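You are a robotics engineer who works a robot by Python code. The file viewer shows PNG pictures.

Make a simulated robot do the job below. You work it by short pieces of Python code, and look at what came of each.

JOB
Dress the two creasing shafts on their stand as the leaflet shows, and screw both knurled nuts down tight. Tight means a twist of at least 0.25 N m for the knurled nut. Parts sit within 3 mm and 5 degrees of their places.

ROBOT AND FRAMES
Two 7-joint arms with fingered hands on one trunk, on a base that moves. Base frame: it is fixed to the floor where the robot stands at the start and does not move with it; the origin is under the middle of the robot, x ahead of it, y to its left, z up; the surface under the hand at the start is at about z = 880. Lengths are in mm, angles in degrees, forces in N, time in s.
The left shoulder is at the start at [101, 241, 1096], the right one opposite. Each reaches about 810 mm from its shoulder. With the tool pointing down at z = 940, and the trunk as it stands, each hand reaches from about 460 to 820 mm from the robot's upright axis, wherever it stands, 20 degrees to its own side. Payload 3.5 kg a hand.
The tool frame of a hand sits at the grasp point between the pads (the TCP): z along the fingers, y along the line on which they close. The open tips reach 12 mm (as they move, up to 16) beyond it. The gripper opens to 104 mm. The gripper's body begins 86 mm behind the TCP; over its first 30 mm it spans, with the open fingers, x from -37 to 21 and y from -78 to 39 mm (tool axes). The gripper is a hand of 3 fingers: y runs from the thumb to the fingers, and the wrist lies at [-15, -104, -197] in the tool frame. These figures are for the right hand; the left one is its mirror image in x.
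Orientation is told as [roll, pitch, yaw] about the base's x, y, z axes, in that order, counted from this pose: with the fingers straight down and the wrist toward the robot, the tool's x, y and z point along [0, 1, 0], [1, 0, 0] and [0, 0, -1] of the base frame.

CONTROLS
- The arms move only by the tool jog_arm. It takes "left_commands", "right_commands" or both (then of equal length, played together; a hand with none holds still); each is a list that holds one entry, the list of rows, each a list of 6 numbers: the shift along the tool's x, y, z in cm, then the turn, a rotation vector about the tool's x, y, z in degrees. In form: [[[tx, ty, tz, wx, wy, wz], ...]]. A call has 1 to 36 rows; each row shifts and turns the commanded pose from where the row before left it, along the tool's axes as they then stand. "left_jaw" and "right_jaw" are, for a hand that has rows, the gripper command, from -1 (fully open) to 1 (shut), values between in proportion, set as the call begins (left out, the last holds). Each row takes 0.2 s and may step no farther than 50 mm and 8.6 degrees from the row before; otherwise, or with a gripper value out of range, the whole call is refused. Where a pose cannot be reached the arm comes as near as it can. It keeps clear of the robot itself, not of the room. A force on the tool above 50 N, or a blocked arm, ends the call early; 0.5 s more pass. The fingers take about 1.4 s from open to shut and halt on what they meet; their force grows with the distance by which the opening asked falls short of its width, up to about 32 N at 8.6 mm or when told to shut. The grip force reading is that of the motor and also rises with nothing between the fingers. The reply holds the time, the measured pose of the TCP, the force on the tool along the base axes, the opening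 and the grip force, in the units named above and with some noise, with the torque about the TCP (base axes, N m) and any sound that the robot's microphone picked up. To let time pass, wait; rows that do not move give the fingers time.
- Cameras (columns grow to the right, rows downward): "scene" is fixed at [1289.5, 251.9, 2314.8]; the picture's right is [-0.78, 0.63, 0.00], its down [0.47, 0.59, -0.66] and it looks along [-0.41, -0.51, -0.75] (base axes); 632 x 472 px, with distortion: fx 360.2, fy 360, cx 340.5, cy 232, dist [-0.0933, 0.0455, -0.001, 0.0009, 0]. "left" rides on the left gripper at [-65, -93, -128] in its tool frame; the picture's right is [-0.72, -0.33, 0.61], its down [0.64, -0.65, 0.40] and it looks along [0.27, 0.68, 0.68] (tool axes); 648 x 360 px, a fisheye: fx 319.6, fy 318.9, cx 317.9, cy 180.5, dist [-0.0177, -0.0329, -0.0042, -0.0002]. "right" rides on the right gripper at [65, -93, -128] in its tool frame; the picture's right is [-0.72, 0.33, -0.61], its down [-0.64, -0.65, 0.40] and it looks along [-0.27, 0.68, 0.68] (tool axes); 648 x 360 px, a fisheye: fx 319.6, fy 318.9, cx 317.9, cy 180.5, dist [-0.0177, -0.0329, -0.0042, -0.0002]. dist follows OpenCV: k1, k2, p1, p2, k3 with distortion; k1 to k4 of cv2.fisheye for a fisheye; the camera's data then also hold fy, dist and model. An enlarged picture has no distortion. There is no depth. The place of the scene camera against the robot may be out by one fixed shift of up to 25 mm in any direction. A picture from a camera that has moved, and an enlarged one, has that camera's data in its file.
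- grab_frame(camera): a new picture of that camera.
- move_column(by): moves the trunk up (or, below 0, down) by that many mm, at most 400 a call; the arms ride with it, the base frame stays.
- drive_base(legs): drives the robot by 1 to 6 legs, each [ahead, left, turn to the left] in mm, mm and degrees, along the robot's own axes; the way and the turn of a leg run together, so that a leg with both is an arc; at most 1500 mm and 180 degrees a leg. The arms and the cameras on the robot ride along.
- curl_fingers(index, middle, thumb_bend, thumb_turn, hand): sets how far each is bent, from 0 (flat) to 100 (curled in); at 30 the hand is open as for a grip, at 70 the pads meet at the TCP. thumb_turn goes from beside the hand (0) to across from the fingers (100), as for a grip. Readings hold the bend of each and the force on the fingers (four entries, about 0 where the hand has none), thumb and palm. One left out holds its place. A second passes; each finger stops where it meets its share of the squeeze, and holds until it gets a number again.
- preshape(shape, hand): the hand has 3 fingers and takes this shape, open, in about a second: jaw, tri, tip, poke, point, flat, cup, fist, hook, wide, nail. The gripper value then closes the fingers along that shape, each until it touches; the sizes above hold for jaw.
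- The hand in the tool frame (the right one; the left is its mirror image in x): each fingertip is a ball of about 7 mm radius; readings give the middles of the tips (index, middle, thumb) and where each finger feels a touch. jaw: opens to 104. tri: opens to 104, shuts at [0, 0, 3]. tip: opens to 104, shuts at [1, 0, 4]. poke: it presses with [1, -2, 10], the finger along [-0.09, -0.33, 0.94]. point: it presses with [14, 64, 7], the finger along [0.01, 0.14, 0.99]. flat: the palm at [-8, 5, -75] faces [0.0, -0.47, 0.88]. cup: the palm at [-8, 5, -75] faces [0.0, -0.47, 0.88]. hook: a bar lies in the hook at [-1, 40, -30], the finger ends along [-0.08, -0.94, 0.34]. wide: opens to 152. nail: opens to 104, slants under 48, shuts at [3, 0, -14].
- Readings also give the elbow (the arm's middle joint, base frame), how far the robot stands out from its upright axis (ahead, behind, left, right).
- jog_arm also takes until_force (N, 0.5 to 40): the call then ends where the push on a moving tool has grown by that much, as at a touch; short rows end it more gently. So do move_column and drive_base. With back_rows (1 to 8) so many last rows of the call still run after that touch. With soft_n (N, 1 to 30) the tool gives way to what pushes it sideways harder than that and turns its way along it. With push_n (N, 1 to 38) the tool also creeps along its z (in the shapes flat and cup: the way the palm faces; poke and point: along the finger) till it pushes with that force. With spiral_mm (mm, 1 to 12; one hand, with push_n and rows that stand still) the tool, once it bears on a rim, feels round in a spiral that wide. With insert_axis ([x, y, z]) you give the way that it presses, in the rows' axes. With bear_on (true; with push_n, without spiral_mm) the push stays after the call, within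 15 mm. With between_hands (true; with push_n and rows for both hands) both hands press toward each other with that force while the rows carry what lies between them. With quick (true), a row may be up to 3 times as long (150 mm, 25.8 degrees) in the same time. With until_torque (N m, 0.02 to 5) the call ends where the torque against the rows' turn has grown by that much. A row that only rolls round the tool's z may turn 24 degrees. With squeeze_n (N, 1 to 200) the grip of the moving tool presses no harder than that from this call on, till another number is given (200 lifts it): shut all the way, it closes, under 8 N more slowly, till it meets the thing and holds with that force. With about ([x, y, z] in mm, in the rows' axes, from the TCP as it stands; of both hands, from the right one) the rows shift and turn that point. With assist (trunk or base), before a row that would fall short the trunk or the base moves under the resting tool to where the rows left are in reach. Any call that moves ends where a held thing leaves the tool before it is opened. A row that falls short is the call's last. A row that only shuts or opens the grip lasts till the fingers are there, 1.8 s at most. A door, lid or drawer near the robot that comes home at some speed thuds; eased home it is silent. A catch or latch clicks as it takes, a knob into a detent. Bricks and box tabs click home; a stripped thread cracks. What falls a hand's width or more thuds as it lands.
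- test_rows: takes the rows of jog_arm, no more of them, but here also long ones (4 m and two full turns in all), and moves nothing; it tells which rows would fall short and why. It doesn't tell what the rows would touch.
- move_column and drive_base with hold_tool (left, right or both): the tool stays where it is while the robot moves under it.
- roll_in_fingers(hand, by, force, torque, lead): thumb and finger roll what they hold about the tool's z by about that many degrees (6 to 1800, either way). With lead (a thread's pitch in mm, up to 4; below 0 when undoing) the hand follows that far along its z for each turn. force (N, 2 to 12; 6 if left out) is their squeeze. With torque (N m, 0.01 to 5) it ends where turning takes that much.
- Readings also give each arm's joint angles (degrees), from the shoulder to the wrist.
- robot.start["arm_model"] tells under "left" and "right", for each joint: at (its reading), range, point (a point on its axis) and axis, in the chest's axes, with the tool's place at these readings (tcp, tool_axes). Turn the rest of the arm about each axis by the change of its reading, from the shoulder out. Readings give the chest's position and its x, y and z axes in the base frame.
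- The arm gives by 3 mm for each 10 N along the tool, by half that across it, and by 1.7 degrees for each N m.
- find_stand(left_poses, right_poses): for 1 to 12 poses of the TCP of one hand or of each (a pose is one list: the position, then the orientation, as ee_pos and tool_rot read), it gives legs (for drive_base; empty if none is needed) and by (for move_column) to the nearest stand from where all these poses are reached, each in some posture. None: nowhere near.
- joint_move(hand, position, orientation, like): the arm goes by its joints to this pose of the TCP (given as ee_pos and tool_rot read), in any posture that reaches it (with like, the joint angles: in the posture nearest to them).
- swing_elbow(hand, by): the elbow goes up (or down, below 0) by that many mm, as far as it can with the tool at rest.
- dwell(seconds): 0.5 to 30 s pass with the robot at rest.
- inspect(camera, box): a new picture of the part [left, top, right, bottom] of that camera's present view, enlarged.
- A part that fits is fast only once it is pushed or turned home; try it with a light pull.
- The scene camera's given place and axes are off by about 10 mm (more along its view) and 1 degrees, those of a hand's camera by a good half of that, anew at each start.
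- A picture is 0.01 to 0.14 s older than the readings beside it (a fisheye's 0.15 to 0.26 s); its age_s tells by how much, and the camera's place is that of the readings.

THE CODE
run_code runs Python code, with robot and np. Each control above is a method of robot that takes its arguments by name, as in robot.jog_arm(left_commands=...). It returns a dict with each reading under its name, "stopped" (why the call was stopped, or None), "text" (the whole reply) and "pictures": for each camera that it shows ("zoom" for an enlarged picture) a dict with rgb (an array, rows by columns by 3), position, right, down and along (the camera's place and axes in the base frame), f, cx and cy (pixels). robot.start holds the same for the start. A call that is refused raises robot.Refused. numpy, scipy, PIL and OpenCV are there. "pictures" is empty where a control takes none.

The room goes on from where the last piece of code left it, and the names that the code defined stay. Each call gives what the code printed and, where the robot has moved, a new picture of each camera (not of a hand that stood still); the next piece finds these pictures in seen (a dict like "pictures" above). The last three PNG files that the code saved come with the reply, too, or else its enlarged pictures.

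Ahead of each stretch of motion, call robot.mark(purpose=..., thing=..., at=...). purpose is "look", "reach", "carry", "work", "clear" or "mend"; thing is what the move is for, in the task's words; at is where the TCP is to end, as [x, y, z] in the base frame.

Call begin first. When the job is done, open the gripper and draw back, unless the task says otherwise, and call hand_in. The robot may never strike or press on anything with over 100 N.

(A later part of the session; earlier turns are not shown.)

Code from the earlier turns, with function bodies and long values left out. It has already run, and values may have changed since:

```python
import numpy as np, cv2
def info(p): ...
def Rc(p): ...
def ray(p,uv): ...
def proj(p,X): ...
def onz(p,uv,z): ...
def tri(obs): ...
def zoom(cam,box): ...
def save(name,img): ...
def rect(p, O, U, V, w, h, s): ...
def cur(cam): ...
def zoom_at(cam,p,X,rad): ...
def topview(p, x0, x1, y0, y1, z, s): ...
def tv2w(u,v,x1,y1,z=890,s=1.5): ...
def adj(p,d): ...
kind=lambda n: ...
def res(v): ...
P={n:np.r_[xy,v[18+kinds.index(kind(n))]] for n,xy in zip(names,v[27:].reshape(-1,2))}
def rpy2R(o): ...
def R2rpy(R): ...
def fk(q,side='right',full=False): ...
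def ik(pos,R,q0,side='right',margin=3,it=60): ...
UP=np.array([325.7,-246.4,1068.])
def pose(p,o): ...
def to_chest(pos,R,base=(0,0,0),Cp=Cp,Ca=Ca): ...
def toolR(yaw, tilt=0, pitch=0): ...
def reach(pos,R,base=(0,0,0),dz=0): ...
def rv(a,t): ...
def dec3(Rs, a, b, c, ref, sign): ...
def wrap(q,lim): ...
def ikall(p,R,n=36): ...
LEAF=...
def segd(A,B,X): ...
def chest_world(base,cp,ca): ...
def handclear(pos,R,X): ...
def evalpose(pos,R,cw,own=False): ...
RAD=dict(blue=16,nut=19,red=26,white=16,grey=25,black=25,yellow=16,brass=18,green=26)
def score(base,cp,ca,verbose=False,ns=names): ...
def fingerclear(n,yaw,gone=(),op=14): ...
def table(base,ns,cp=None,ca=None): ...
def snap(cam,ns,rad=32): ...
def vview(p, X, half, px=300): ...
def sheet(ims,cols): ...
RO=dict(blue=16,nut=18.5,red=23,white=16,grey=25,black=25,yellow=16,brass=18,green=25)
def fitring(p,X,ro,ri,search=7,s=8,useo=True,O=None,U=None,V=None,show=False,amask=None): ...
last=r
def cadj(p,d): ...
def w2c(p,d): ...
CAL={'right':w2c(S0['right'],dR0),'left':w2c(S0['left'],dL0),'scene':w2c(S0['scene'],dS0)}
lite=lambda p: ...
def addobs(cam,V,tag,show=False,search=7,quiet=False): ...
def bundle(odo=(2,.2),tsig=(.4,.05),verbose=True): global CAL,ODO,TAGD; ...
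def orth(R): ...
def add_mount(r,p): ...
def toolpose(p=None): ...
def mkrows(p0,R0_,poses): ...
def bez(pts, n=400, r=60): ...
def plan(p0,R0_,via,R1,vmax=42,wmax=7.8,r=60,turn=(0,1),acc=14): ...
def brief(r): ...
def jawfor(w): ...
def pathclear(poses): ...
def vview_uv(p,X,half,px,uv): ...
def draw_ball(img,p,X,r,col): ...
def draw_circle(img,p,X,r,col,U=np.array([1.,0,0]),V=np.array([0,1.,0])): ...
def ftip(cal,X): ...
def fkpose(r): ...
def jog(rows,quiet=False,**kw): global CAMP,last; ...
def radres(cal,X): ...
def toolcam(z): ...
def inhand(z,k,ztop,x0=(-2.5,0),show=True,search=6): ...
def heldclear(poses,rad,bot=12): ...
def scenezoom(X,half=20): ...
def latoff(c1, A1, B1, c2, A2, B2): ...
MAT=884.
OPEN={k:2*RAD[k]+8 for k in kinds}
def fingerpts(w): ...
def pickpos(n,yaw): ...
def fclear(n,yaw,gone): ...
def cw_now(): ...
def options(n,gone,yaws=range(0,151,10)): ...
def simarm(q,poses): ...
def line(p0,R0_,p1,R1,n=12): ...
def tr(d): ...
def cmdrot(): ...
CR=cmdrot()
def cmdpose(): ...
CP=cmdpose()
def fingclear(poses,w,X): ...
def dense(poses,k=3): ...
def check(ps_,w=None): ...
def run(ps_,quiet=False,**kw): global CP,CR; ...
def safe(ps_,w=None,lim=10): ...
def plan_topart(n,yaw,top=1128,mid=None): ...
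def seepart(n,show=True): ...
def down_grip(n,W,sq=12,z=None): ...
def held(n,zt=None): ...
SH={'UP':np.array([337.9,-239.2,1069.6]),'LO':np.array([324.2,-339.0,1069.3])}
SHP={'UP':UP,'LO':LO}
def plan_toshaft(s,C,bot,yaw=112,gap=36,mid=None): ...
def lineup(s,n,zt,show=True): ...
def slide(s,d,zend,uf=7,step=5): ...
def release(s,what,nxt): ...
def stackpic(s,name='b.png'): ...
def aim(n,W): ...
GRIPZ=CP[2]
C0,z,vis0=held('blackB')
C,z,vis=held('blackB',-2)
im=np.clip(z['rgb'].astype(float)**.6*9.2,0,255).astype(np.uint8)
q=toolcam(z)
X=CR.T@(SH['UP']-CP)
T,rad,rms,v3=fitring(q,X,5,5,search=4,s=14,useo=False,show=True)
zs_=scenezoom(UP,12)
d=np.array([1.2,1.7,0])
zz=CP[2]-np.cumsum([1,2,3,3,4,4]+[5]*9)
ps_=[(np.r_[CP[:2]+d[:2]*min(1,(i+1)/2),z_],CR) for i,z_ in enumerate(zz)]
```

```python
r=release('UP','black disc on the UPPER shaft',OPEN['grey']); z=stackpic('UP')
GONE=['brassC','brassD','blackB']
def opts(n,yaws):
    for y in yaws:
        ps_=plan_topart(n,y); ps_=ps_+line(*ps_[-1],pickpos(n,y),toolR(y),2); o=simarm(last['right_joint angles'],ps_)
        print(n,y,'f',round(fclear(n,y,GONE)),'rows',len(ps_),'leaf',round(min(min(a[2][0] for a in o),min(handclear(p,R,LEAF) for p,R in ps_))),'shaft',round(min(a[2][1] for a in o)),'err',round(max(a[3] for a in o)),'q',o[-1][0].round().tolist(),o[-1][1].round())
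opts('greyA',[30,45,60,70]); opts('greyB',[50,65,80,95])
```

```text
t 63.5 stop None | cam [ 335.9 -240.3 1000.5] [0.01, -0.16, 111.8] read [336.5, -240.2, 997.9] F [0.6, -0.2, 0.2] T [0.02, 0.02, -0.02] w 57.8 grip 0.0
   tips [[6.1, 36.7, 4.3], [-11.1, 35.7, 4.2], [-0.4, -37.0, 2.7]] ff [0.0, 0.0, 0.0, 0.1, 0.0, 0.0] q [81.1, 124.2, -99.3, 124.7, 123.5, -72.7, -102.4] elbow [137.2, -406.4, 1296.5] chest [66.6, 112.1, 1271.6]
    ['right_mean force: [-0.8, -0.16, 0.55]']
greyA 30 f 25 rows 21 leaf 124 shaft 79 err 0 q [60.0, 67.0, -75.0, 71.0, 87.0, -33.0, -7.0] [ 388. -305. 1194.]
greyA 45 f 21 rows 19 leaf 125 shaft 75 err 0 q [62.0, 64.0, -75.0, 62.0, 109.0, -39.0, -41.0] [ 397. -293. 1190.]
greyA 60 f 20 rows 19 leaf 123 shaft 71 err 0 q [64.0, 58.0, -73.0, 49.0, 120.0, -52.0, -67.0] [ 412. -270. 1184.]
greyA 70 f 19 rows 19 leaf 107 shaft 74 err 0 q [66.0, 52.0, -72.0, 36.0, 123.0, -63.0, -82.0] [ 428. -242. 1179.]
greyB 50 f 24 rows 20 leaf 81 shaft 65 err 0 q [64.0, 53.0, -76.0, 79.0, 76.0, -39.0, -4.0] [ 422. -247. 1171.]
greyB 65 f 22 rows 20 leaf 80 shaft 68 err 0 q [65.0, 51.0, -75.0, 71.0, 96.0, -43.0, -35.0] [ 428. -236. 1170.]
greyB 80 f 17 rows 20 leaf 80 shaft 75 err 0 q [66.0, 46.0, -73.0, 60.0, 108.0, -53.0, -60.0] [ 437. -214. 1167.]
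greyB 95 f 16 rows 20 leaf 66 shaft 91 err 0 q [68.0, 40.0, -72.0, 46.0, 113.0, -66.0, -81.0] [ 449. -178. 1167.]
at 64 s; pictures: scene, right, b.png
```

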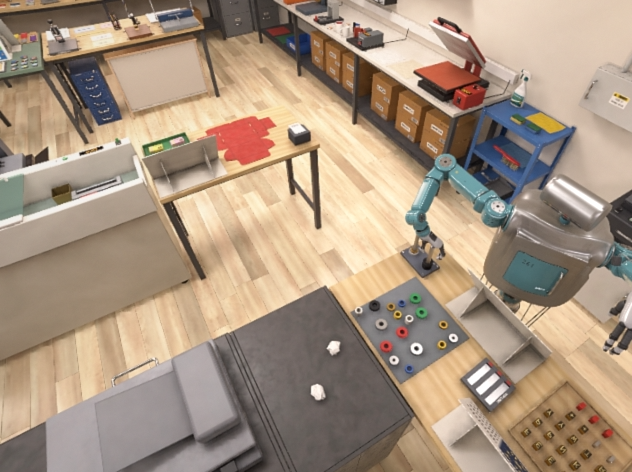

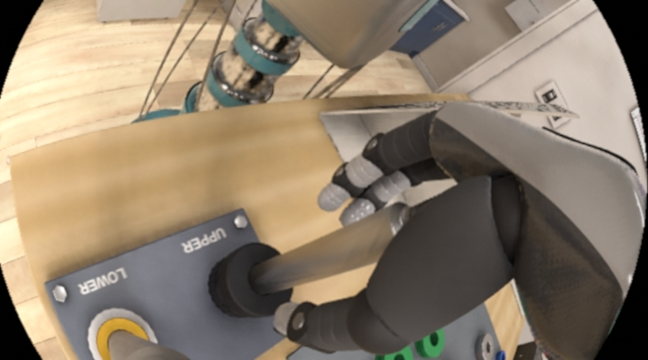

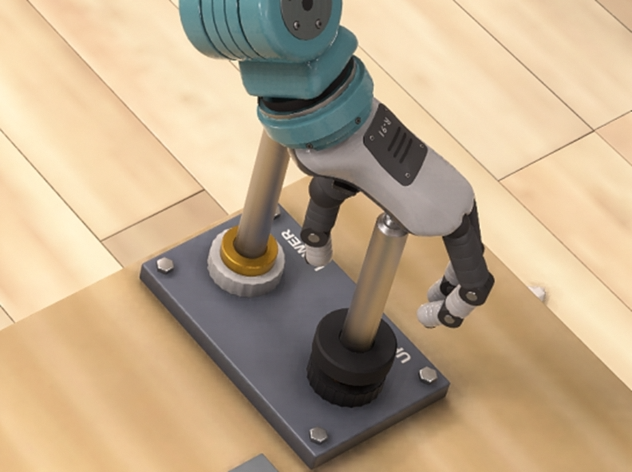

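```python
def stackz(z,s,k,zexp,w=9):
    q=cadj(z,CAL['scene']); S=SHP[s]; az=np.arctan2(*(q['position']-S)[1::-1])
    g=cv2.GaussianBlur(np.sqrt(z['rgb'].astype(np.float32)),(0,0),1.0); G=np.sqrt((cv2.Sobel(g,cv2.CV_32F,1,0)**2+cv2.Sobel(g,cv2.CV_32F,0,1)**2).sum(2))
    th=az+np.r_[np.linspace(-2.4,2.4,90)]; zz=np.arange(zexp-w,zexp+w,.2); sc=[]
    for h in zz:
        uv=proj(q,np.c_[S[0]-.3+RO[k]*np.cos(th),S[1]-.2+RO[k]*np.sin(th),np.full(len(th),h)]).astype(np.float32)
        sc.append(np.sqrt(cv2.remap(G,uv[:,:1],uv[:,1:],cv2.INTER_LINEAR)).mean())
    return zz[int(np.argmax(sc))]
print('black top',stackz(z,'UP','black',934),'brass top',stackz(z,'LO','brass',918))
def fcentre(r):
    # middle of the circle through the three fingertips
    T=np.array(r['right_fingertips'])[:,:2]; A=2*(T[1:]-T[0]); b=(T[1:]**2).sum(1)-(T[0]**2).sum(); return np.linalg.solve(A,b)
def fetch(n,yaw,what,s,sq=14,mid=None):
    global GRIPZ,C0
    k=kind(n); ps_=plan_topart(n,yaw,mid=mid); safe(ps_)
    robot.mark(purpose='reach',thing=f'{what} for the {SN[s]} shaft',at=pickpos(n,yaw).round().tolist())
    r=run(ps_); assert not r['stopped']
    W,rad,rms,v0=seepart(n); assert np.linalg.norm((W-P[n])[:2]-[1.5,.5])<6 and rms<.25
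    r=down_grip(n,aim(n,W),sq=sq); GRIPZ=CP[2]; GONE.append(n)
    C0,z,v1=held(n); print('by fingers',fcentre(r).round(2)); save('c.png',sheet([cv2.resize(v0,(400,400)),cv2.resize(v1,(400,400)),cv2.resize(z['rgb'],(400,400))],3))
    assert abs(r['right_width']-(2*RAD[k]-8))<6 and r['right_finger_force']>5, 'grip odd'
    return r
def mixC(C,r):
    # across the camera's line of sight from the picture, along it half from the fingers
    a=np.array([.62,-.785]); f=np.array([-3.0,fcentre(r)[1]]); c=np.array(C[:2]); return np.r_[c+a*.75*(a@(f-c)),0]
def bring(n,what,s,C,zat=1000,mid=None,gap=22):
    robot.mark(purpose='carry',thing=f'{what} onto the {SN[s]} shaft',at=[round(SH[s][0]-3),round(SH[s][1]-1),round(zat)])
    ps_=plan_toshaft(s,C,GRIPZ-MAT,gap=gap,mid=mid); hc=heldclear(dense(ps_),RAD[kind(n)],GRIPZ-MAT); assert hc>12,hc
    safe(ps_); r=run(ps_); assert not r['stopped'] and r['right_finger_force']>5
    C1,z,vis=held(n); print('cmd',CP.round(1),'mix before',C.round(2),'now',mixC(C1,r).round(2)); save('a.png',sheet([vis,z['rgb']],2))
    return r,mixC(C1,r)
SN={'UP':'UPPER','LO':'LOWER'}
r=fetch('greyB',80,'grey disc','LO')
r,C=bring('greyB','grey disc','LO',mixC(C0,r))
```

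```text
black top 935.2000000000023 brass top 910.6000000000004
{'n': 18, 'arm_leaf': 99, 'arm_shaft': 85, 'ikerr': 0, 'jm': 17, 'hand_leaf': 80, 'fing_shaft': 16} [ 438. -226. 1186.] every row is in reach
t 67.6 stop None | cam [677.7  20.3 939.1] [0.14, -0.04, 80.25] read [678.8, 20.4, 938.8] F [0.4, -0.3, 0.3] T [0.0, 0.02, 0.01] w 57.9 grip 0.1
   tips [[6.1, 36.7, 4.3], [-11.1, 35.7, 4.2], [-0.4, -37.0, 2.7]] ff [0.1, 0.1, 0.0, 0.0, 0.0, 0.0] q [70.0, 49.0, -73.3, 65.0, 106.4, -56.7, -54.9] elbow [437.5, -223.0, 1185.5] chest [67.6, 111.3, 1270.9]
greyB in tool [-3.2 -2.8 38. ] rad [10.53 25.32] 0.05 world [680.8  17.2] vs map [ 0.9 -1.5]
t 69.7 stop None | cam [677.9  18.2 897.5] [0.24, 0.11, 80.26] read [677.7, 20.1, 895.8] F [-0.1, 0.1, -0.3] T [-0.04, -0.03, -0.01] w 57.9 grip 0.1
   tips [[6.1, 36.7, 4.3], [-11.1, 35.7, 4.2], [-0.4, -37.0, 2.7]] ff [0.0, 0.0, 0.1, 0.0, 0.1, 0.0] q [66.3, 46.0, -74.0, 59.1, 108.4, -53.6, -60.8] elbow [439.0, -211.3, 1168.3] chest [66.8, 111.3, 1272.7]
t 71.1 stop None | cam [677.8  17.8 897.2] [0.22, 0.17, 80.26] read [677.6, 19.8, 895.5] F [-0.4, 0.8, 0.5] T [0.0, -0.03, -0.01] w 42.6 grip 13.9
   tips [[5.5, 26.9, 3.9], [-11.5, 27.1, 4.0], [0.1, -30.6, 3.1]] ff [8.2, 4.1, 0.0, 0.0, 12.3, 0.1] q [66.3, 46.0, -74.0, 59.2, 108.4, -53.6, -60.8] elbow [439.0, -211.3, 1168.3] chest [66.8, 111.4, 1272.7]
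    ['right_mean force: [-0.17, 0.19, 0.13]', 'right_touch: [[5.2, 23.1, 3.9], [-9.3, 23.2, 4.3], [-1.0, -25.0, 2.9]]']
held [-4.38  0.11 -2.  ] [10.84 26.03] 0.06
by fingers [-3.33 -1.27]
{'n': 19, 'arm_leaf': 93, 'arm_shaft': 79, 'ikerr': 0, 'jm': 14, 'hand_leaf': 122, 'fing_shaft': 22} [  97. -393. 1326.] every row is in reach
t 75.3 stop None | cam [ 318.7 -339.  1104.6] [-0.2, -0.07, 111.73] read [319.5, -337.9, 1102.4] F [-0.1, 0.2, -2.3] T [0.02, -0.05, -0.01] w 40.9 grip 13.7
   tips [[6.8, 25.8, 4.1], [-11.5, 27.3, 3.9], [0.1, -30.6, 3.1]] ff [8.2, 4.9, 0.0, 0.0, 12.4, 0.0] q [80.3, 133.3, -81.7, 109.6, 132.6, -99.4, -112.3] elbow [93.7, -393.1, 1319.6] chest [65.9, 111.0, 1272.8]
    ['right_touch: [[5.8, 22.3, 3.7], [-9.9, 23.1, 4.1], [-0.9, -24.0, 3.3]]']
held [-5.72  0.3  -2.  ] [11.05 25.35] 0.14
cmd [ 320.2 -339.4 1103.1] mix before [-3.48 -1.03  0.  ] now [-4.3 -1.5  0. ]
at 75 s; pictures: scene, right, c.png, a.png
```

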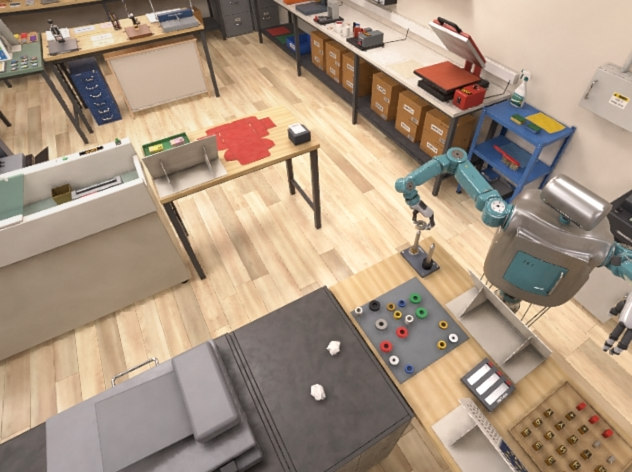

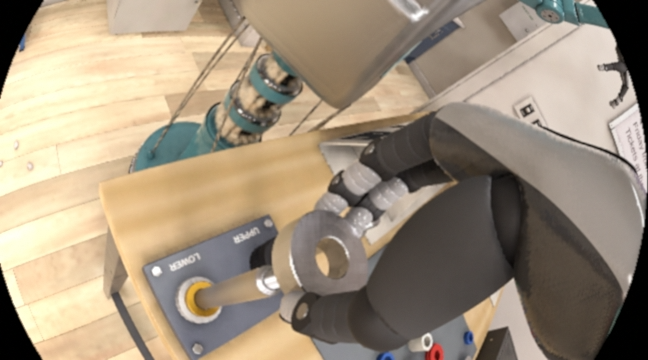

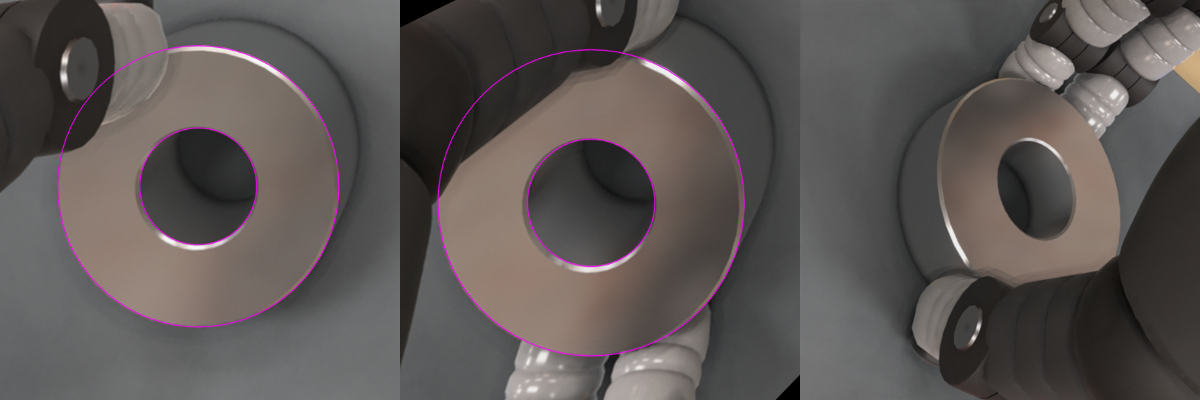

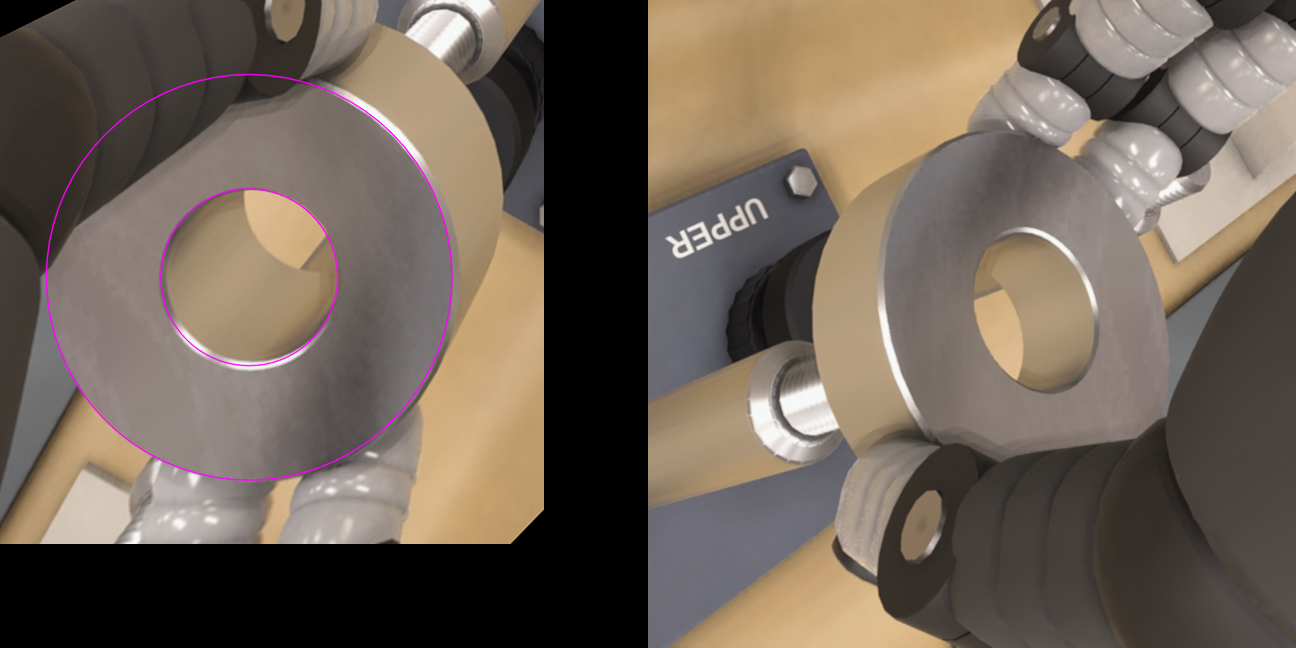

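```python
def slide(s,C,zend,uf=10,d=None):
    tgt=(SH[s]-CR@np.r_[C[:2],0])[:2]; d=tgt-CP[:2] if d is None else np.array(d)
    zc=SH[s][2]-18+(GRIPZ-MAT)   # TCP height at which the part's underside meets the cone
    zz=[]; z=CP[2]
    while z>zend+1e-6:
        z=max(zend,z-(3 if zc-7<z<zc+5 else 5)); zz.append(z)
    ps_=[(np.r_[CP[:2]+d*min(1,(i+1)/3),z_],CR) for i,z_ in enumerate(zz)]
    r=run(ps_,until_force=uf); print('cmd',CP.round(1),'rows',len(zz)); return r
r=slide('LO',np.array([-3.8,-1.2]),999.5)
```

```text
t 80.3 stop None | cam [ 318.9 -339.1  998. ] [-0.16, -0.09, 111.88] read [321.1, -338.0, 999.2] F [-0.3, 1.0, -2.0] T [-0.02, -0.01, -0.04] w 41.7 grip 13.9
   tips [[4.5, 25.3, 4.3], [-11.5, 27.3, 3.9], [1.0, -30.6, 3.2]] ff [9.3, 5.1, 0.0, 0.0, 12.7, 0.1] q [84.7, 129.0, -102.2, 107.9, 124.0, -85.6, -119.7] elbow [112.4, -401.4, 1296.3] chest [65.7, 111.1, 1273.1]
    ['right_touch: [[4.7, 22.2, 4.2], [-9.0, 21.8, 3.0], [-0.2, -26.3, 2.0]]']
cmd [ 319.8 -339.4  999.5] rows 22
at 80 s; pictures: scene, right
```

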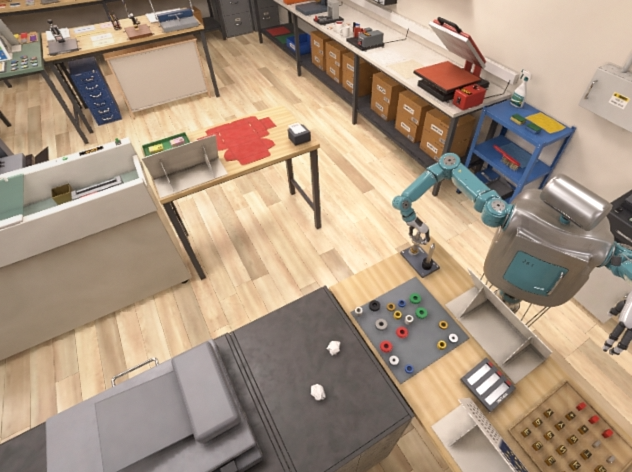

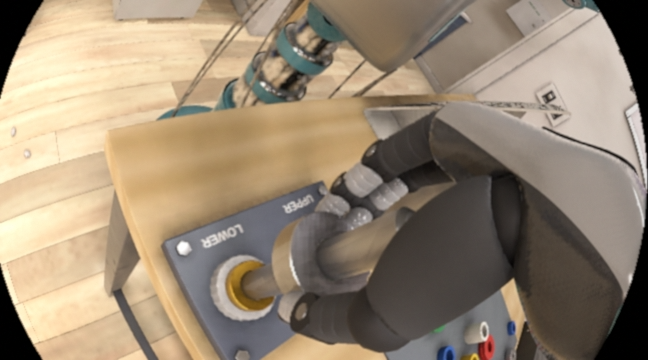

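```python
r=release('LO','grey disc on the LOWER shaft',56); z=stackpic('LO')
print('grey top',stackz(z,'LO','grey',934))
opts('whiteB',[60,70,80,90,150]); opts('whiteA',[10,20,30,35])
```

```text
t 81.5 stop None | cam [ 319.  -339.2  998.4] [-0.2, -0.07, 111.85] read [321.2, -338.2, 999.6] F [-0.1, 0.6, -0.5] T [0.01, 0.04, 0.01] w 55.0 grip 0.0
   tips [[5.9, 35.5, 3.9], [-10.4, 35.0, 3.5], [-0.2, -35.3, 2.4]] ff [0.0, 0.0, 0.0, 0.1, 0.0, 0.0] q [84.6, 129.0, -102.1, 107.8, 124.1, -85.6, -119.7] elbow [112.4, -401.4, 1296.3] chest [65.6, 111.2, 1273.1]
    ['right_mean force: [-0.14, -0.04, -0.82]']
grey top 935.2000000000023
whiteB 60 f 9 rows 19 leaf 136 shaft 89 err 0 q [59.0, 75.0, -78.0, 94.0, 99.0, -34.0, -32.0] [ 360. -336. 1215.]
whiteB 70 f 12 rows 19 leaf 142 shaft 89 err 0 q [61.0, 73.0, -79.0, 88.0, 111.0, -40.0, -51.0] [ 368. -329. 1212.]
whiteB 80 f 10 rows 19 leaf 141 shaft 89 err 0 q [62.0, 71.0, -79.0, 83.0, 117.0, -47.0, -65.0] [ 377. -320. 1208.]
whiteB 90 f 6 rows 19 leaf 140 shaft 86 err 0 q [63.0, 67.0, -78.0, 77.0, 121.0, -56.0, -77.0] [ 387. -308. 1202.]
whiteB 150 f 8 rows 18 leaf 82 shaft 92 err 0 q [70.0, 43.0, -76.0, 42.0, 108.0, -100.0, -131.0] [ 447. -198. 1180.]
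whiteA 10 f 20 rows 23 leaf 142 shaft 76 err 0 q [59.0, 65.0, -68.0, 54.0, 86.0, -36.0, -3.0] [ 390. -300. 1191.]
whiteA 20 f 23 rows 22 leaf 138 shaft 75 err 0 q [61.0, 63.0, -70.0, 47.0, 103.0, -38.0, -27.0] [ 397. -292. 1191.]
whiteA 30 f 27 rows 21 leaf 128 shaft 74 err 0 q [63.0, 59.0, -70.0, 36.0, 115.0, -45.0, -50.0] [ 409. -275. 1187.]
whiteA 35 f 29 rows 21 leaf 118 shaft 75 err 0 q [65.0, 56.0, -69.0, 27.0, 119.0, -50.0, -61.0] [ 420. -258. 1185.]
at 82 s; pictures: scene, right, b.png
```

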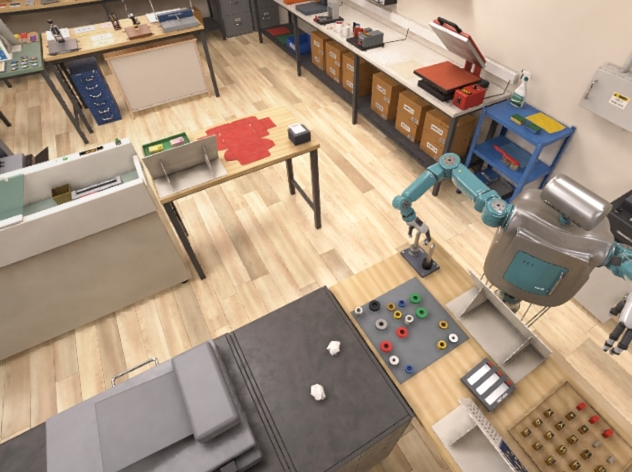

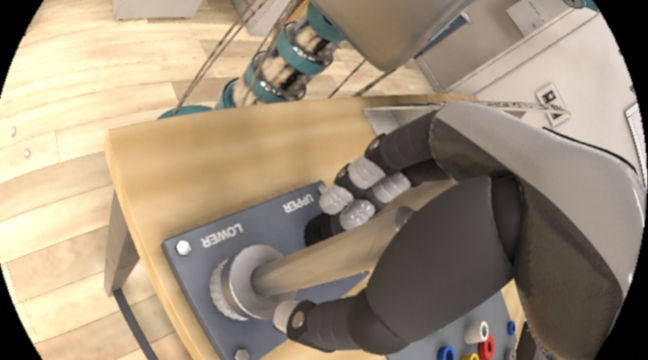

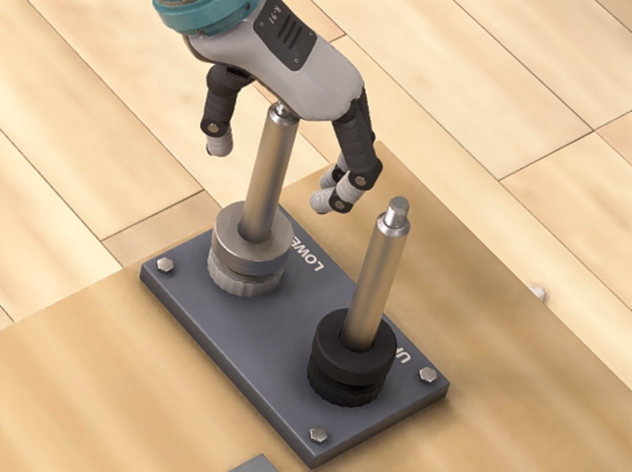

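```python
def fetch(n,yaw,what,s,sq=14,mid=None,w=None):
    global GRIPZ,C0
    k=kind(n); w=OPEN[k] if w is None else w; ps_=plan_topart(n,yaw,mid=mid); safe(ps_,w)
    robot.mark(purpose='reach',thing=f'{what} for the {SN[s]} shaft',at=pickpos(n,yaw).round().tolist())
    r=run(ps_,**({} if abs(w-last['right_width'])<3.5 else dict(right_jaw=jawfor(w)))); assert not r['stopped']
    W,rad,rms,v0=seepart(n); save('c.png',v0); assert np.linalg.norm((W-P[n])[:2]-[1.5,.5])<6 and rms<.25
    r=down_grip(n,aim(n,W),sq=sq); GRIPZ=CP[2]; GONE.append(n)
    C0,z,v1=held(n); print('by fingers',fcentre(r).round(2)); save('c.png',sheet([cv2.resize(v0,(400,400)),cv2.resize(v1,(400,400)),cv2.resize(z['rgb'],(400,400))],3))
    assert abs(r['right_width']-(2*RAD[k]-8))<6 and r['right_finger_force']>5, 'grip odd'
    return r
r=fetch('whiteB',70,'white spacer','UP',sq=12)
r,C=bring('whiteB','white spacer','UP',mixC(C0,r))
```

```text
{'n': 17, 'arm_leaf': 164, 'arm_shaft': 102, 'ikerr': 0, 'jm': 14, 'hand_leaf': 142, 'fing_shaft': 6} [ 361. -338. 1228.] every row is in reach
t 85.3 stop None | cam [608.4 -90.9 955.1] [0.13, -0.01, 69.98] read [608.5, -89.6, 952.8] F [0.2, -0.4, -0.9] T [0.01, 0.01, -0.01] w 39.4 grip 0.0
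   tips [[6.0, 26.7, 4.0], [-11.0, 26.9, 4.3], [0.1, -27.1, 2.5]] ff [0.0, 0.0, 0.0, 0.1, 0.0, 0.0] q [62.0, 76.1, -73.5, 93.1, 107.5, -45.7, -44.7] elbow [360.4, -338.8, 1223.0] chest [65.7, 111.2, 1273.1]
whiteB in tool [-2.  -5.2 38. ] rad [10.17 15.7 ] 0.04 world [609.9 -96.7] vs map [-1.5 -3.4]
t 87.8 stop None | cam [606.3 -94.2 908.1] [0.18, 0.02, 69.95] read [607.6, -93.4, 908.0] F [0.5, -0.5, 0.0] T [0.01, 0.01, 0.01] w 39.4 grip 0.0
   tips [[6.0, 26.7, 4.0], [-11.0, 26.9, 4.3], [0.1, -27.1, 2.5]] ff [0.0, 0.0, 0.1, 0.0, 0.1, 0.1] q [56.8, 73.4, -74.3, 88.9, 109.3, -40.7, -50.1] elbow [364.0, -332.7, 1207.8] chest [65.6, 111.2, 1273.1]
t 89.1 stop None | cam [606.3 -94.2 908.1] [0.17, 0.04, 69.96] read [607.6, -93.5, 908.0] F [0.3, -0.6, 0.0] T [0.02, -0.02, 0.0] w 25.8 grip 8.4
   tips [[5.6, 17.8, 3.9], [-11.7, 19.9, 4.2], [-0.1, -19.3, 2.2]] ff [4.8, 3.2, 0.0, 0.1, 8.0, 0.1] q [56.8, 73.4, -74.3, 88.9, 109.2, -40.7, -50.1] elbow [364.0, -332.7, 1207.8] chest [65.6, 111.2, 1273.1]
    ['right_mean force: [0.2, 0.12, 0.08]', 'right_touch: [[3.5, 14.0, 4.1], [-10.2, 15.1, 4.1], [-1.9, -15.6, 2.3]]']
held [-6.25 -0.11 -6.  ] [10.72 16.5 ] 0.06
by fingers [-5.28  0.48]
{'n': 14, 'arm_leaf': 161, 'arm_shaft': 88, 'ikerr': 0, 'jm': 17, 'hand_leaf': 98, 'fing_shaft': 26} [ 114. -395. 1335.] every row is in reach
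t 92.4 stop None | cam [ 331.5 -240.4 1113.6] [-0.06, -0.33, 112.05] read [333.5, -239.7, 1112.9] F [-1.1, -0.4, 0.2] T [0.01, 0.0, -0.02] w 24.4 grip 12.3
   tips [[7.2, 16.4, 3.9], [-11.0, 19.3, 4.1], [0.1, -20.4, 2.5]] ff [5.6, 4.3, 0.0, 0.0, 10.1, 0.0] q [80.2, 129.5, -76.2, 126.5, 136.0, -88.9, -94.0] elbow [115.5, -401.3, 1319.8] chest [66.2, 110.3, 1274.5]
    ['right_touch: [[3.4, 13.1, 3.8], [-9.3, 15.2, 4.1], [-0.8, -15.5, 2.7]]']
held [-6.95  0.11 -6.  ] [10.55 16.28] 0.08
cmd [ 332.3 -240.2 1113.4] mix before [-5.53 -1.02  0.  ] now [-5.63 -1.55  0.  ]
at 92 s; pictures: scene, right, c.png, a.png
```

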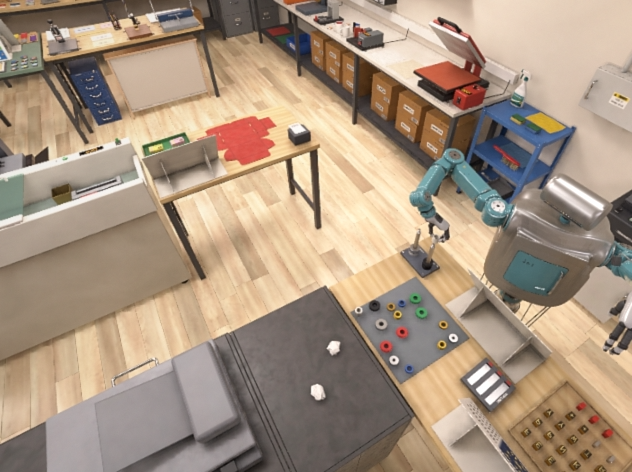

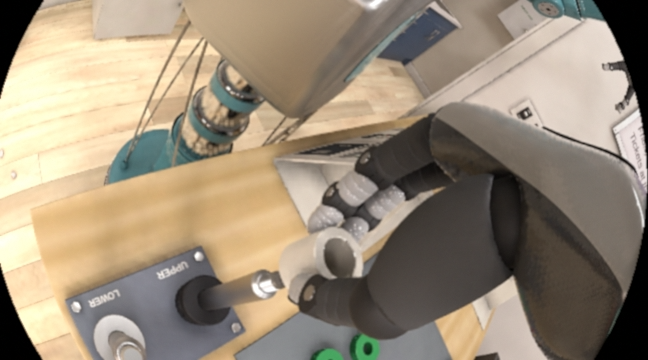

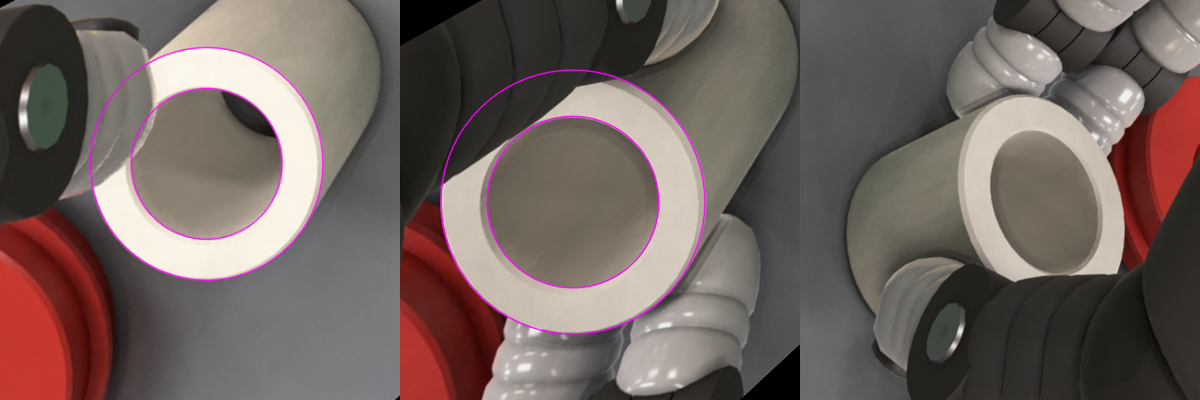

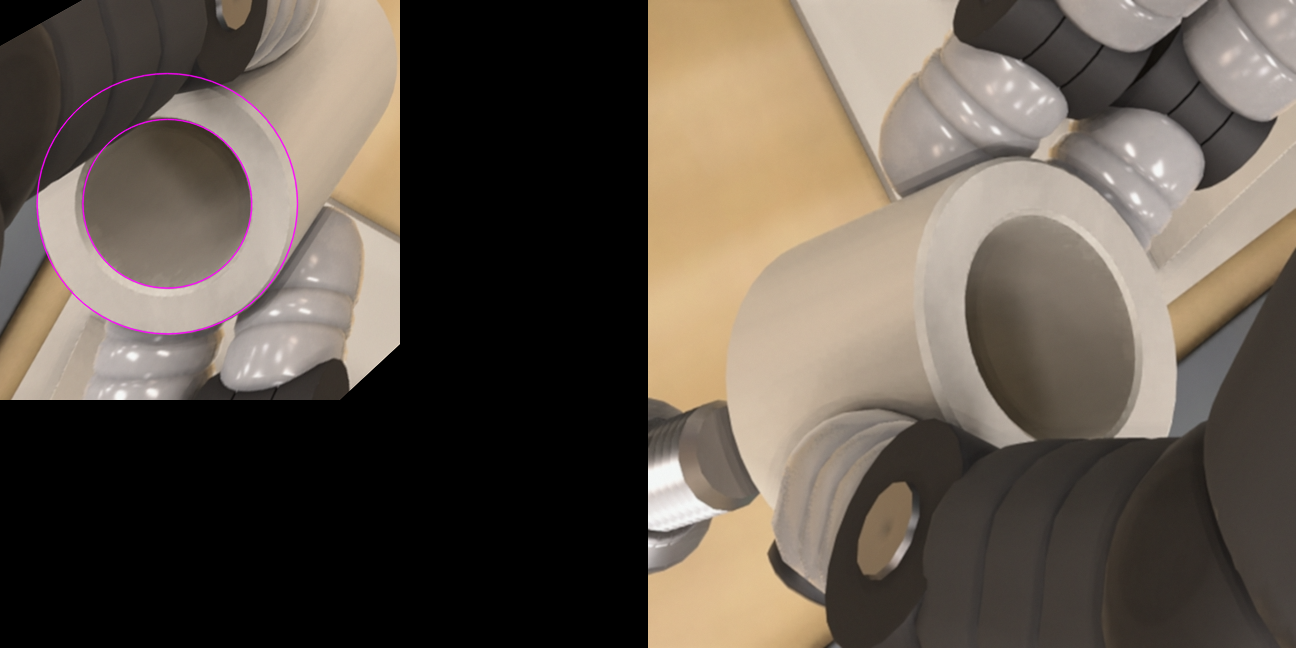

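```python
r=slide('UP',np.array([-5.5,-1.2]),999.5)
if not r['stopped'] and np.linalg.norm(r['right_ft_force'])<8:
    r=release('UP','white spacer on the UPPER shaft',OPEN['white']); z=stackpic('UP'); print('white top',stackz(z,'UP','white',965))
```

```text
t 97.6 stop None | cam [ 330.4 -241.9 1001.2] [0.03, -0.21, 112.07] read [332.2, -240.3, 999.3] F [-0.7, -2.4, 1.9] T [-0.01, -0.04, 0.02] w 24.0 grip 11.7
   tips [[6.4, 16.5, 3.2], [-11.2, 19.8, 3.0], [0.8, -20.5, 2.9]] ff [5.1, 5.0, 0.0, 0.1, 11.6, 0.0] q [79.0, 124.6, -98.4, 125.1, 124.3, -71.9, -103.6] elbow [137.4, -403.5, 1305.5] chest [65.5, 110.2, 1270.1]
    ['right_touch: [[3.3, 11.2, 2.6], [-9.5, 14.3, 3.0], [-1.0, -15.6, 2.3]]']
cmd [ 332.3 -240.   999.5] rows 24
t 98.8 stop None | cam [ 331.1 -241.   999.8] [-0.01, -0.09, 111.99] read [332.8, -238.9, 1000.0] F [0.3, -0.1, -0.5] T [0.01, -0.02, 0.04] w 39.2 grip 0.0
   tips [[6.3, 27.4, 3.8], [-11.1, 27.5, 2.8], [-0.1, -29.4, 3.0]] ff [0.0, 0.0, 0.1, 0.1, 0.0, 0.1] q [79.0, 124.5, -98.4, 125.2, 124.3, -71.8, -103.6] elbow [137.4, -403.5, 1305.5] chest [65.6, 110.4, 1270.1]
    ['right_mean force: [-0.06, -1.03, 0.14]']
white top 968.0000000000027
at 99 s; pictures: scene, right, b.png
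```

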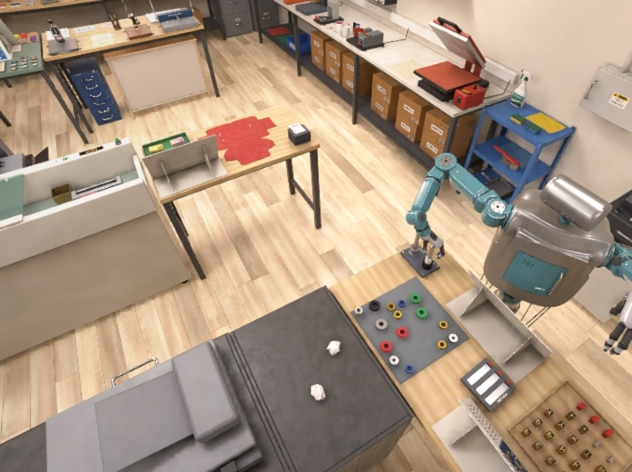

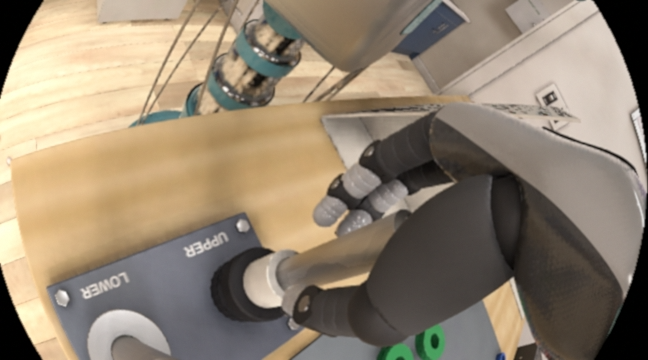

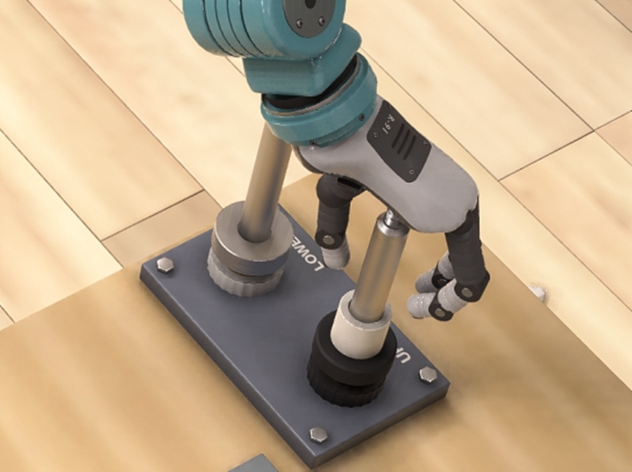

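```python
r=fetch('whiteA',22,'white spacer','LO',sq=12)
r,C=bring('whiteA','white spacer','LO',mixC(C0,r)); print(fcentre(r))
```

```text
{'n': 20, 'arm_leaf': 147, 'arm_shaft': 90, 'ikerr': 0, 'jm': 17, 'hand_leaf': 140, 'fing_shaft': 6} [ 391. -307. 1207.] every row is in reach
t 103.3 stop None | cam [ 754.4 -259.3  952.2] [0.06, -0.11, 22.16] read [756.0, -257.3, 950.1] F [-0.3, 0.3, 0.1] T [0.06, 0.0, 0.02] w 39.4 grip 0.1
   tips [[6.3, 27.4, 3.8], [-11.1, 27.5, 2.8], [-0.1, -29.4, 3.0]] ff [0.0, 0.0, 0.0, 0.1, 0.1, 0.0] q [63.7, 66.7, -67.3, 51.7, 99.7, -43.3, -25.2] elbow [391.1, -307.1, 1208.7] chest [65.9, 110.8, 1274.6]
whiteA in tool [-4.2 -2.7 38. ] rad [10.61 16.37] 0.04 world [ 755.1 -262. ] vs map [-0.7 -1.1]
t 105.7 stop None | cam [ 753.8 -259.2  908. ] [0.1, -0.19, 22.12] read [754.2, -259.4, 905.2] F [0.3, -1.0, -0.3] T [-0.01, -0.02, 0.0] w 39.4 grip 0.1
   tips [[6.3, 27.4, 3.8], [-11.1, 27.5, 2.8], [-0.1, -29.4, 3.0]] ff [0.1, 0.1, 0.0, 0.1, 0.0, 0.0] q [58.5, 62.5, -65.2, 45.3, 103.4, -39.6, -31.6] elbow [395.9, -292.5, 1186.6] chest [66.0, 110.9, 1274.6]
t 107.1 stop None | cam [ 753.7 -259.4  908. ] [0.06, -0.17, 22.13] read [754.1, -259.6, 905.2] F [0.3, 0.8, -0.1] T [-0.02, -0.01, 0.01] w 25.1 grip 8.5
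   tips [[5.6, 19.2, 3.8], [-10.2, 20.4, 4.2], [0.2, -20.5, 3.6]] ff [7.0, 3.7, 0.0, 0.0, 9.6, 0.0] q [58.5, 62.6, -65.2, 45.3, 103.4, -39.6, -31.5] elbow [395.9, -292.5, 1186.6] chest [66.0, 110.9, 1274.6]
    ['right_mean force: [0.3, 0.13, 0.08]', 'right_touch: [[4.8, 15.6, 4.0], [-9.0, 15.0, 4.2], [-0.6, -15.6, 3.6]]']
held [-5.57  2.83 -6.  ] [11.02 16.48] 0.16
by fingers [-3.78  0.26]
{'n': 19, 'arm_leaf': 140, 'arm_shaft': 78, 'ikerr': 0, 'jm': 13, 'hand_leaf': 223, 'fing_shaft': 27} [ 101. -387. 1356.] every row is in reach
t 111.3 stop None | cam [ 318.5 -342.5 1112. ] [-0.1, -0.29, 112.04] read [319.1, -340.9, 1112.0] F [0.0, 0.1, 1.0] T [0.0, 0.0, 0.03] w 25.2 grip 8.9
   tips [[5.6, 19.2, 3.8], [-10.2, 20.4, 4.2], [-1.2, -20.8, 3.2]] ff [5.9, 3.5, 0.1, 0.0, 8.2, 0.0] q [74.5, 134.3, -78.9, 108.8, 135.6, -98.4, -115.2] elbow [96.8, -386.5, 1339.3] chest [67.6, 110.8, 1271.2]
    ['right_touch: [[4.4, 15.2, 4.2], [-9.9, 14.6, 3.6], [-1.4, -15.5, 2.6]]']
held [-6.22  2.25 -6.  ] [10.77 16.56] 0.07
cmd [ 320.5 -341.2 1113.1] mix before [-3.89  0.7   0.  ] now [-4.55  0.13  0.  ]
[-3.78725319  0.21783304]
at 111 s; pictures: scene, right, c.png, a.png
```

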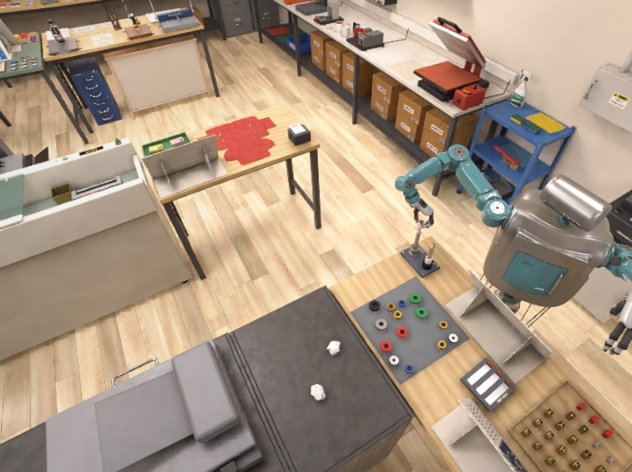

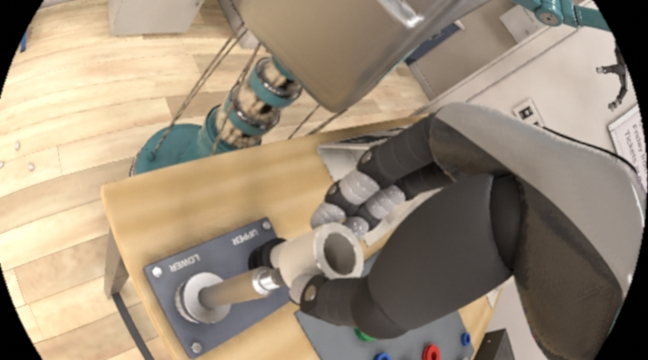

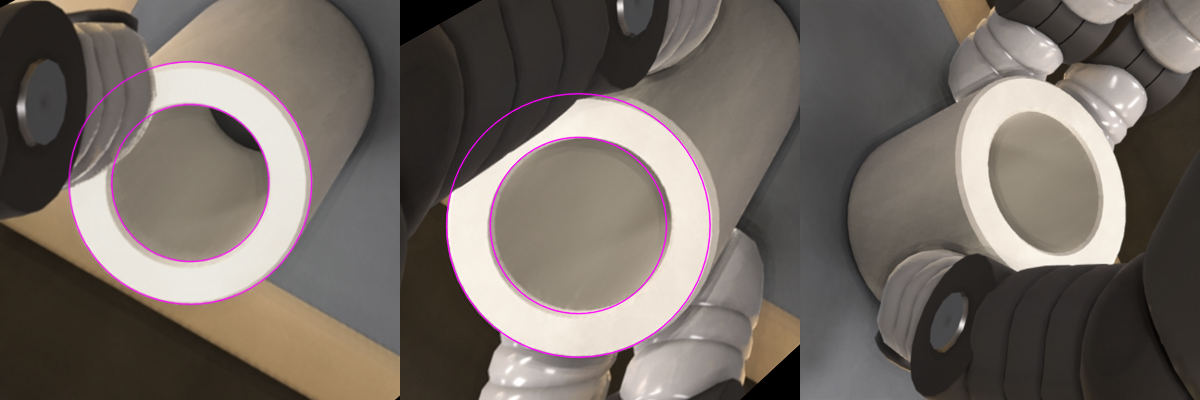

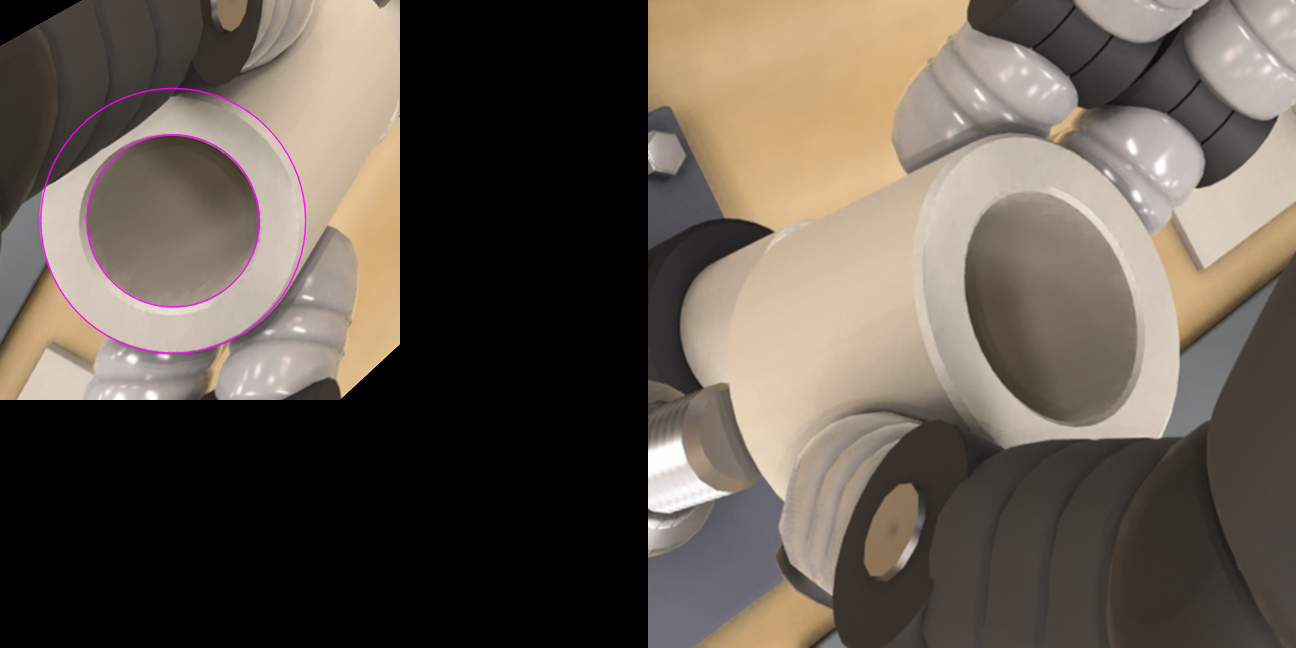

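```python
r=slide('LO',np.array([-4.1,0.1]),999.5)
if not r['stopped'] and np.linalg.norm(r['right_ft_force'])<8:
    r=release('LO','white spacer on the LOWER shaft',OPEN['red']); z=stackpic('LO'); print('white tops',stackz(z,'LO','white',965),stackz(z,'UP','white',965))
    opts('redB',[70,85,100,110]); opts('redA',[0,15,25])
```

```text
t 116.5 stop None | cam [ 319.2 -340.8 1000.5] [-0.02, -0.21, 112.15] read [319.6, -340.8, 999.4] F [1.5, 0.1, 1.1] T [0.02, 0.0, 0.01] w 22.7 grip 8.6
   tips [[6.3, 18.6, 4.7], [-10.2, 20.4, 4.2], [0.6, -19.3, 3.1]] ff [5.1, 3.7, 0.0, 0.0, 8.5, 0.0] q [78.1, 128.4, -99.8, 107.5, 127.5, -83.1, -122.7] elbow [119.9, -403.1, 1312.6] chest [67.7, 110.8, 1271.2]
    ['right_touch: [[2.4, 14.6, 3.4], [-10.1, 14.9, 3.6], [-2.4, -15.5, 3.0]]']
cmd [ 320.  -340.7  999.5] rows 24
t 118.1 stop None | cam [ 319.  -340.7 1000.7] [-0.05, -0.17, 112.12] read [319.3, -340.6, 999.6] F [0.3, 0.1, 0.0] T [-0.03, 0.02, 0.04] w 55.6 grip 0.1
   tips [[5.7, 36.7, 3.9], [-10.8, 35.3, 4.1], [-0.4, -37.1, 2.8]] ff [0.0, 0.0, 0.0, 0.0, 0.0, 0.0] q [78.1, 128.4, -99.7, 107.5, 127.4, -83.0, -122.7] elbow [119.3, -398.4, 1315.8] chest [67.5, 110.8, 1271.2]
    ['right_mean force: [0.38, -0.13, -0.07]']
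white tops 965.4000000000021 967.2000000000025
redB 70 f 12 rows 20 leaf 128 shaft 61 err 0 q [58.0, 60.0, -67.0, 69.0, 108.0, -49.0, -56.0] [ 403. -280. 1173.]
redB 85 f 18 rows 20 leaf 112 shaft 61 err 0 q [61.0, 54.0, -67.0, 57.0, 113.0, -62.0, -76.0] [ 419. -254. 1169.]
redB 100 f 23 rows 20 leaf 90 shaft 73 err 0 q [65.0, 46.0, -66.0, 43.0, 113.0, -76.0, -94.0] [ 437. -217. 1167.]
redB 110 f 19 rows 20 leaf 67 shaft 92 err 0 q [69.0, 39.0, -66.0, 29.0, 111.0, -85.0, -107.0] [ 452. -179. 1170.]
redA 0 f 20 rows 25 leaf 85 shaft 49 err 0 q [56.0, 45.0, -56.0, 64.0, 39.0, -54.0, 44.0] [ 425. -216. 1139.]
redA 15 f 21 rows 24 leaf 93 shaft 55 err 0 q [59.0, 47.0, -60.0, 62.0, 55.0, -45.0, 23.0] [ 426. -226. 1151.]
redA 25 f 14 rows 23 leaf 94 shaft 60 err 0 q [61.0, 48.0, -63.0, 58.0, 68.0, -42.0, 4.0] [ 428. -227. 1157.]
at 118 s; pictures: scene, right, b.png
```

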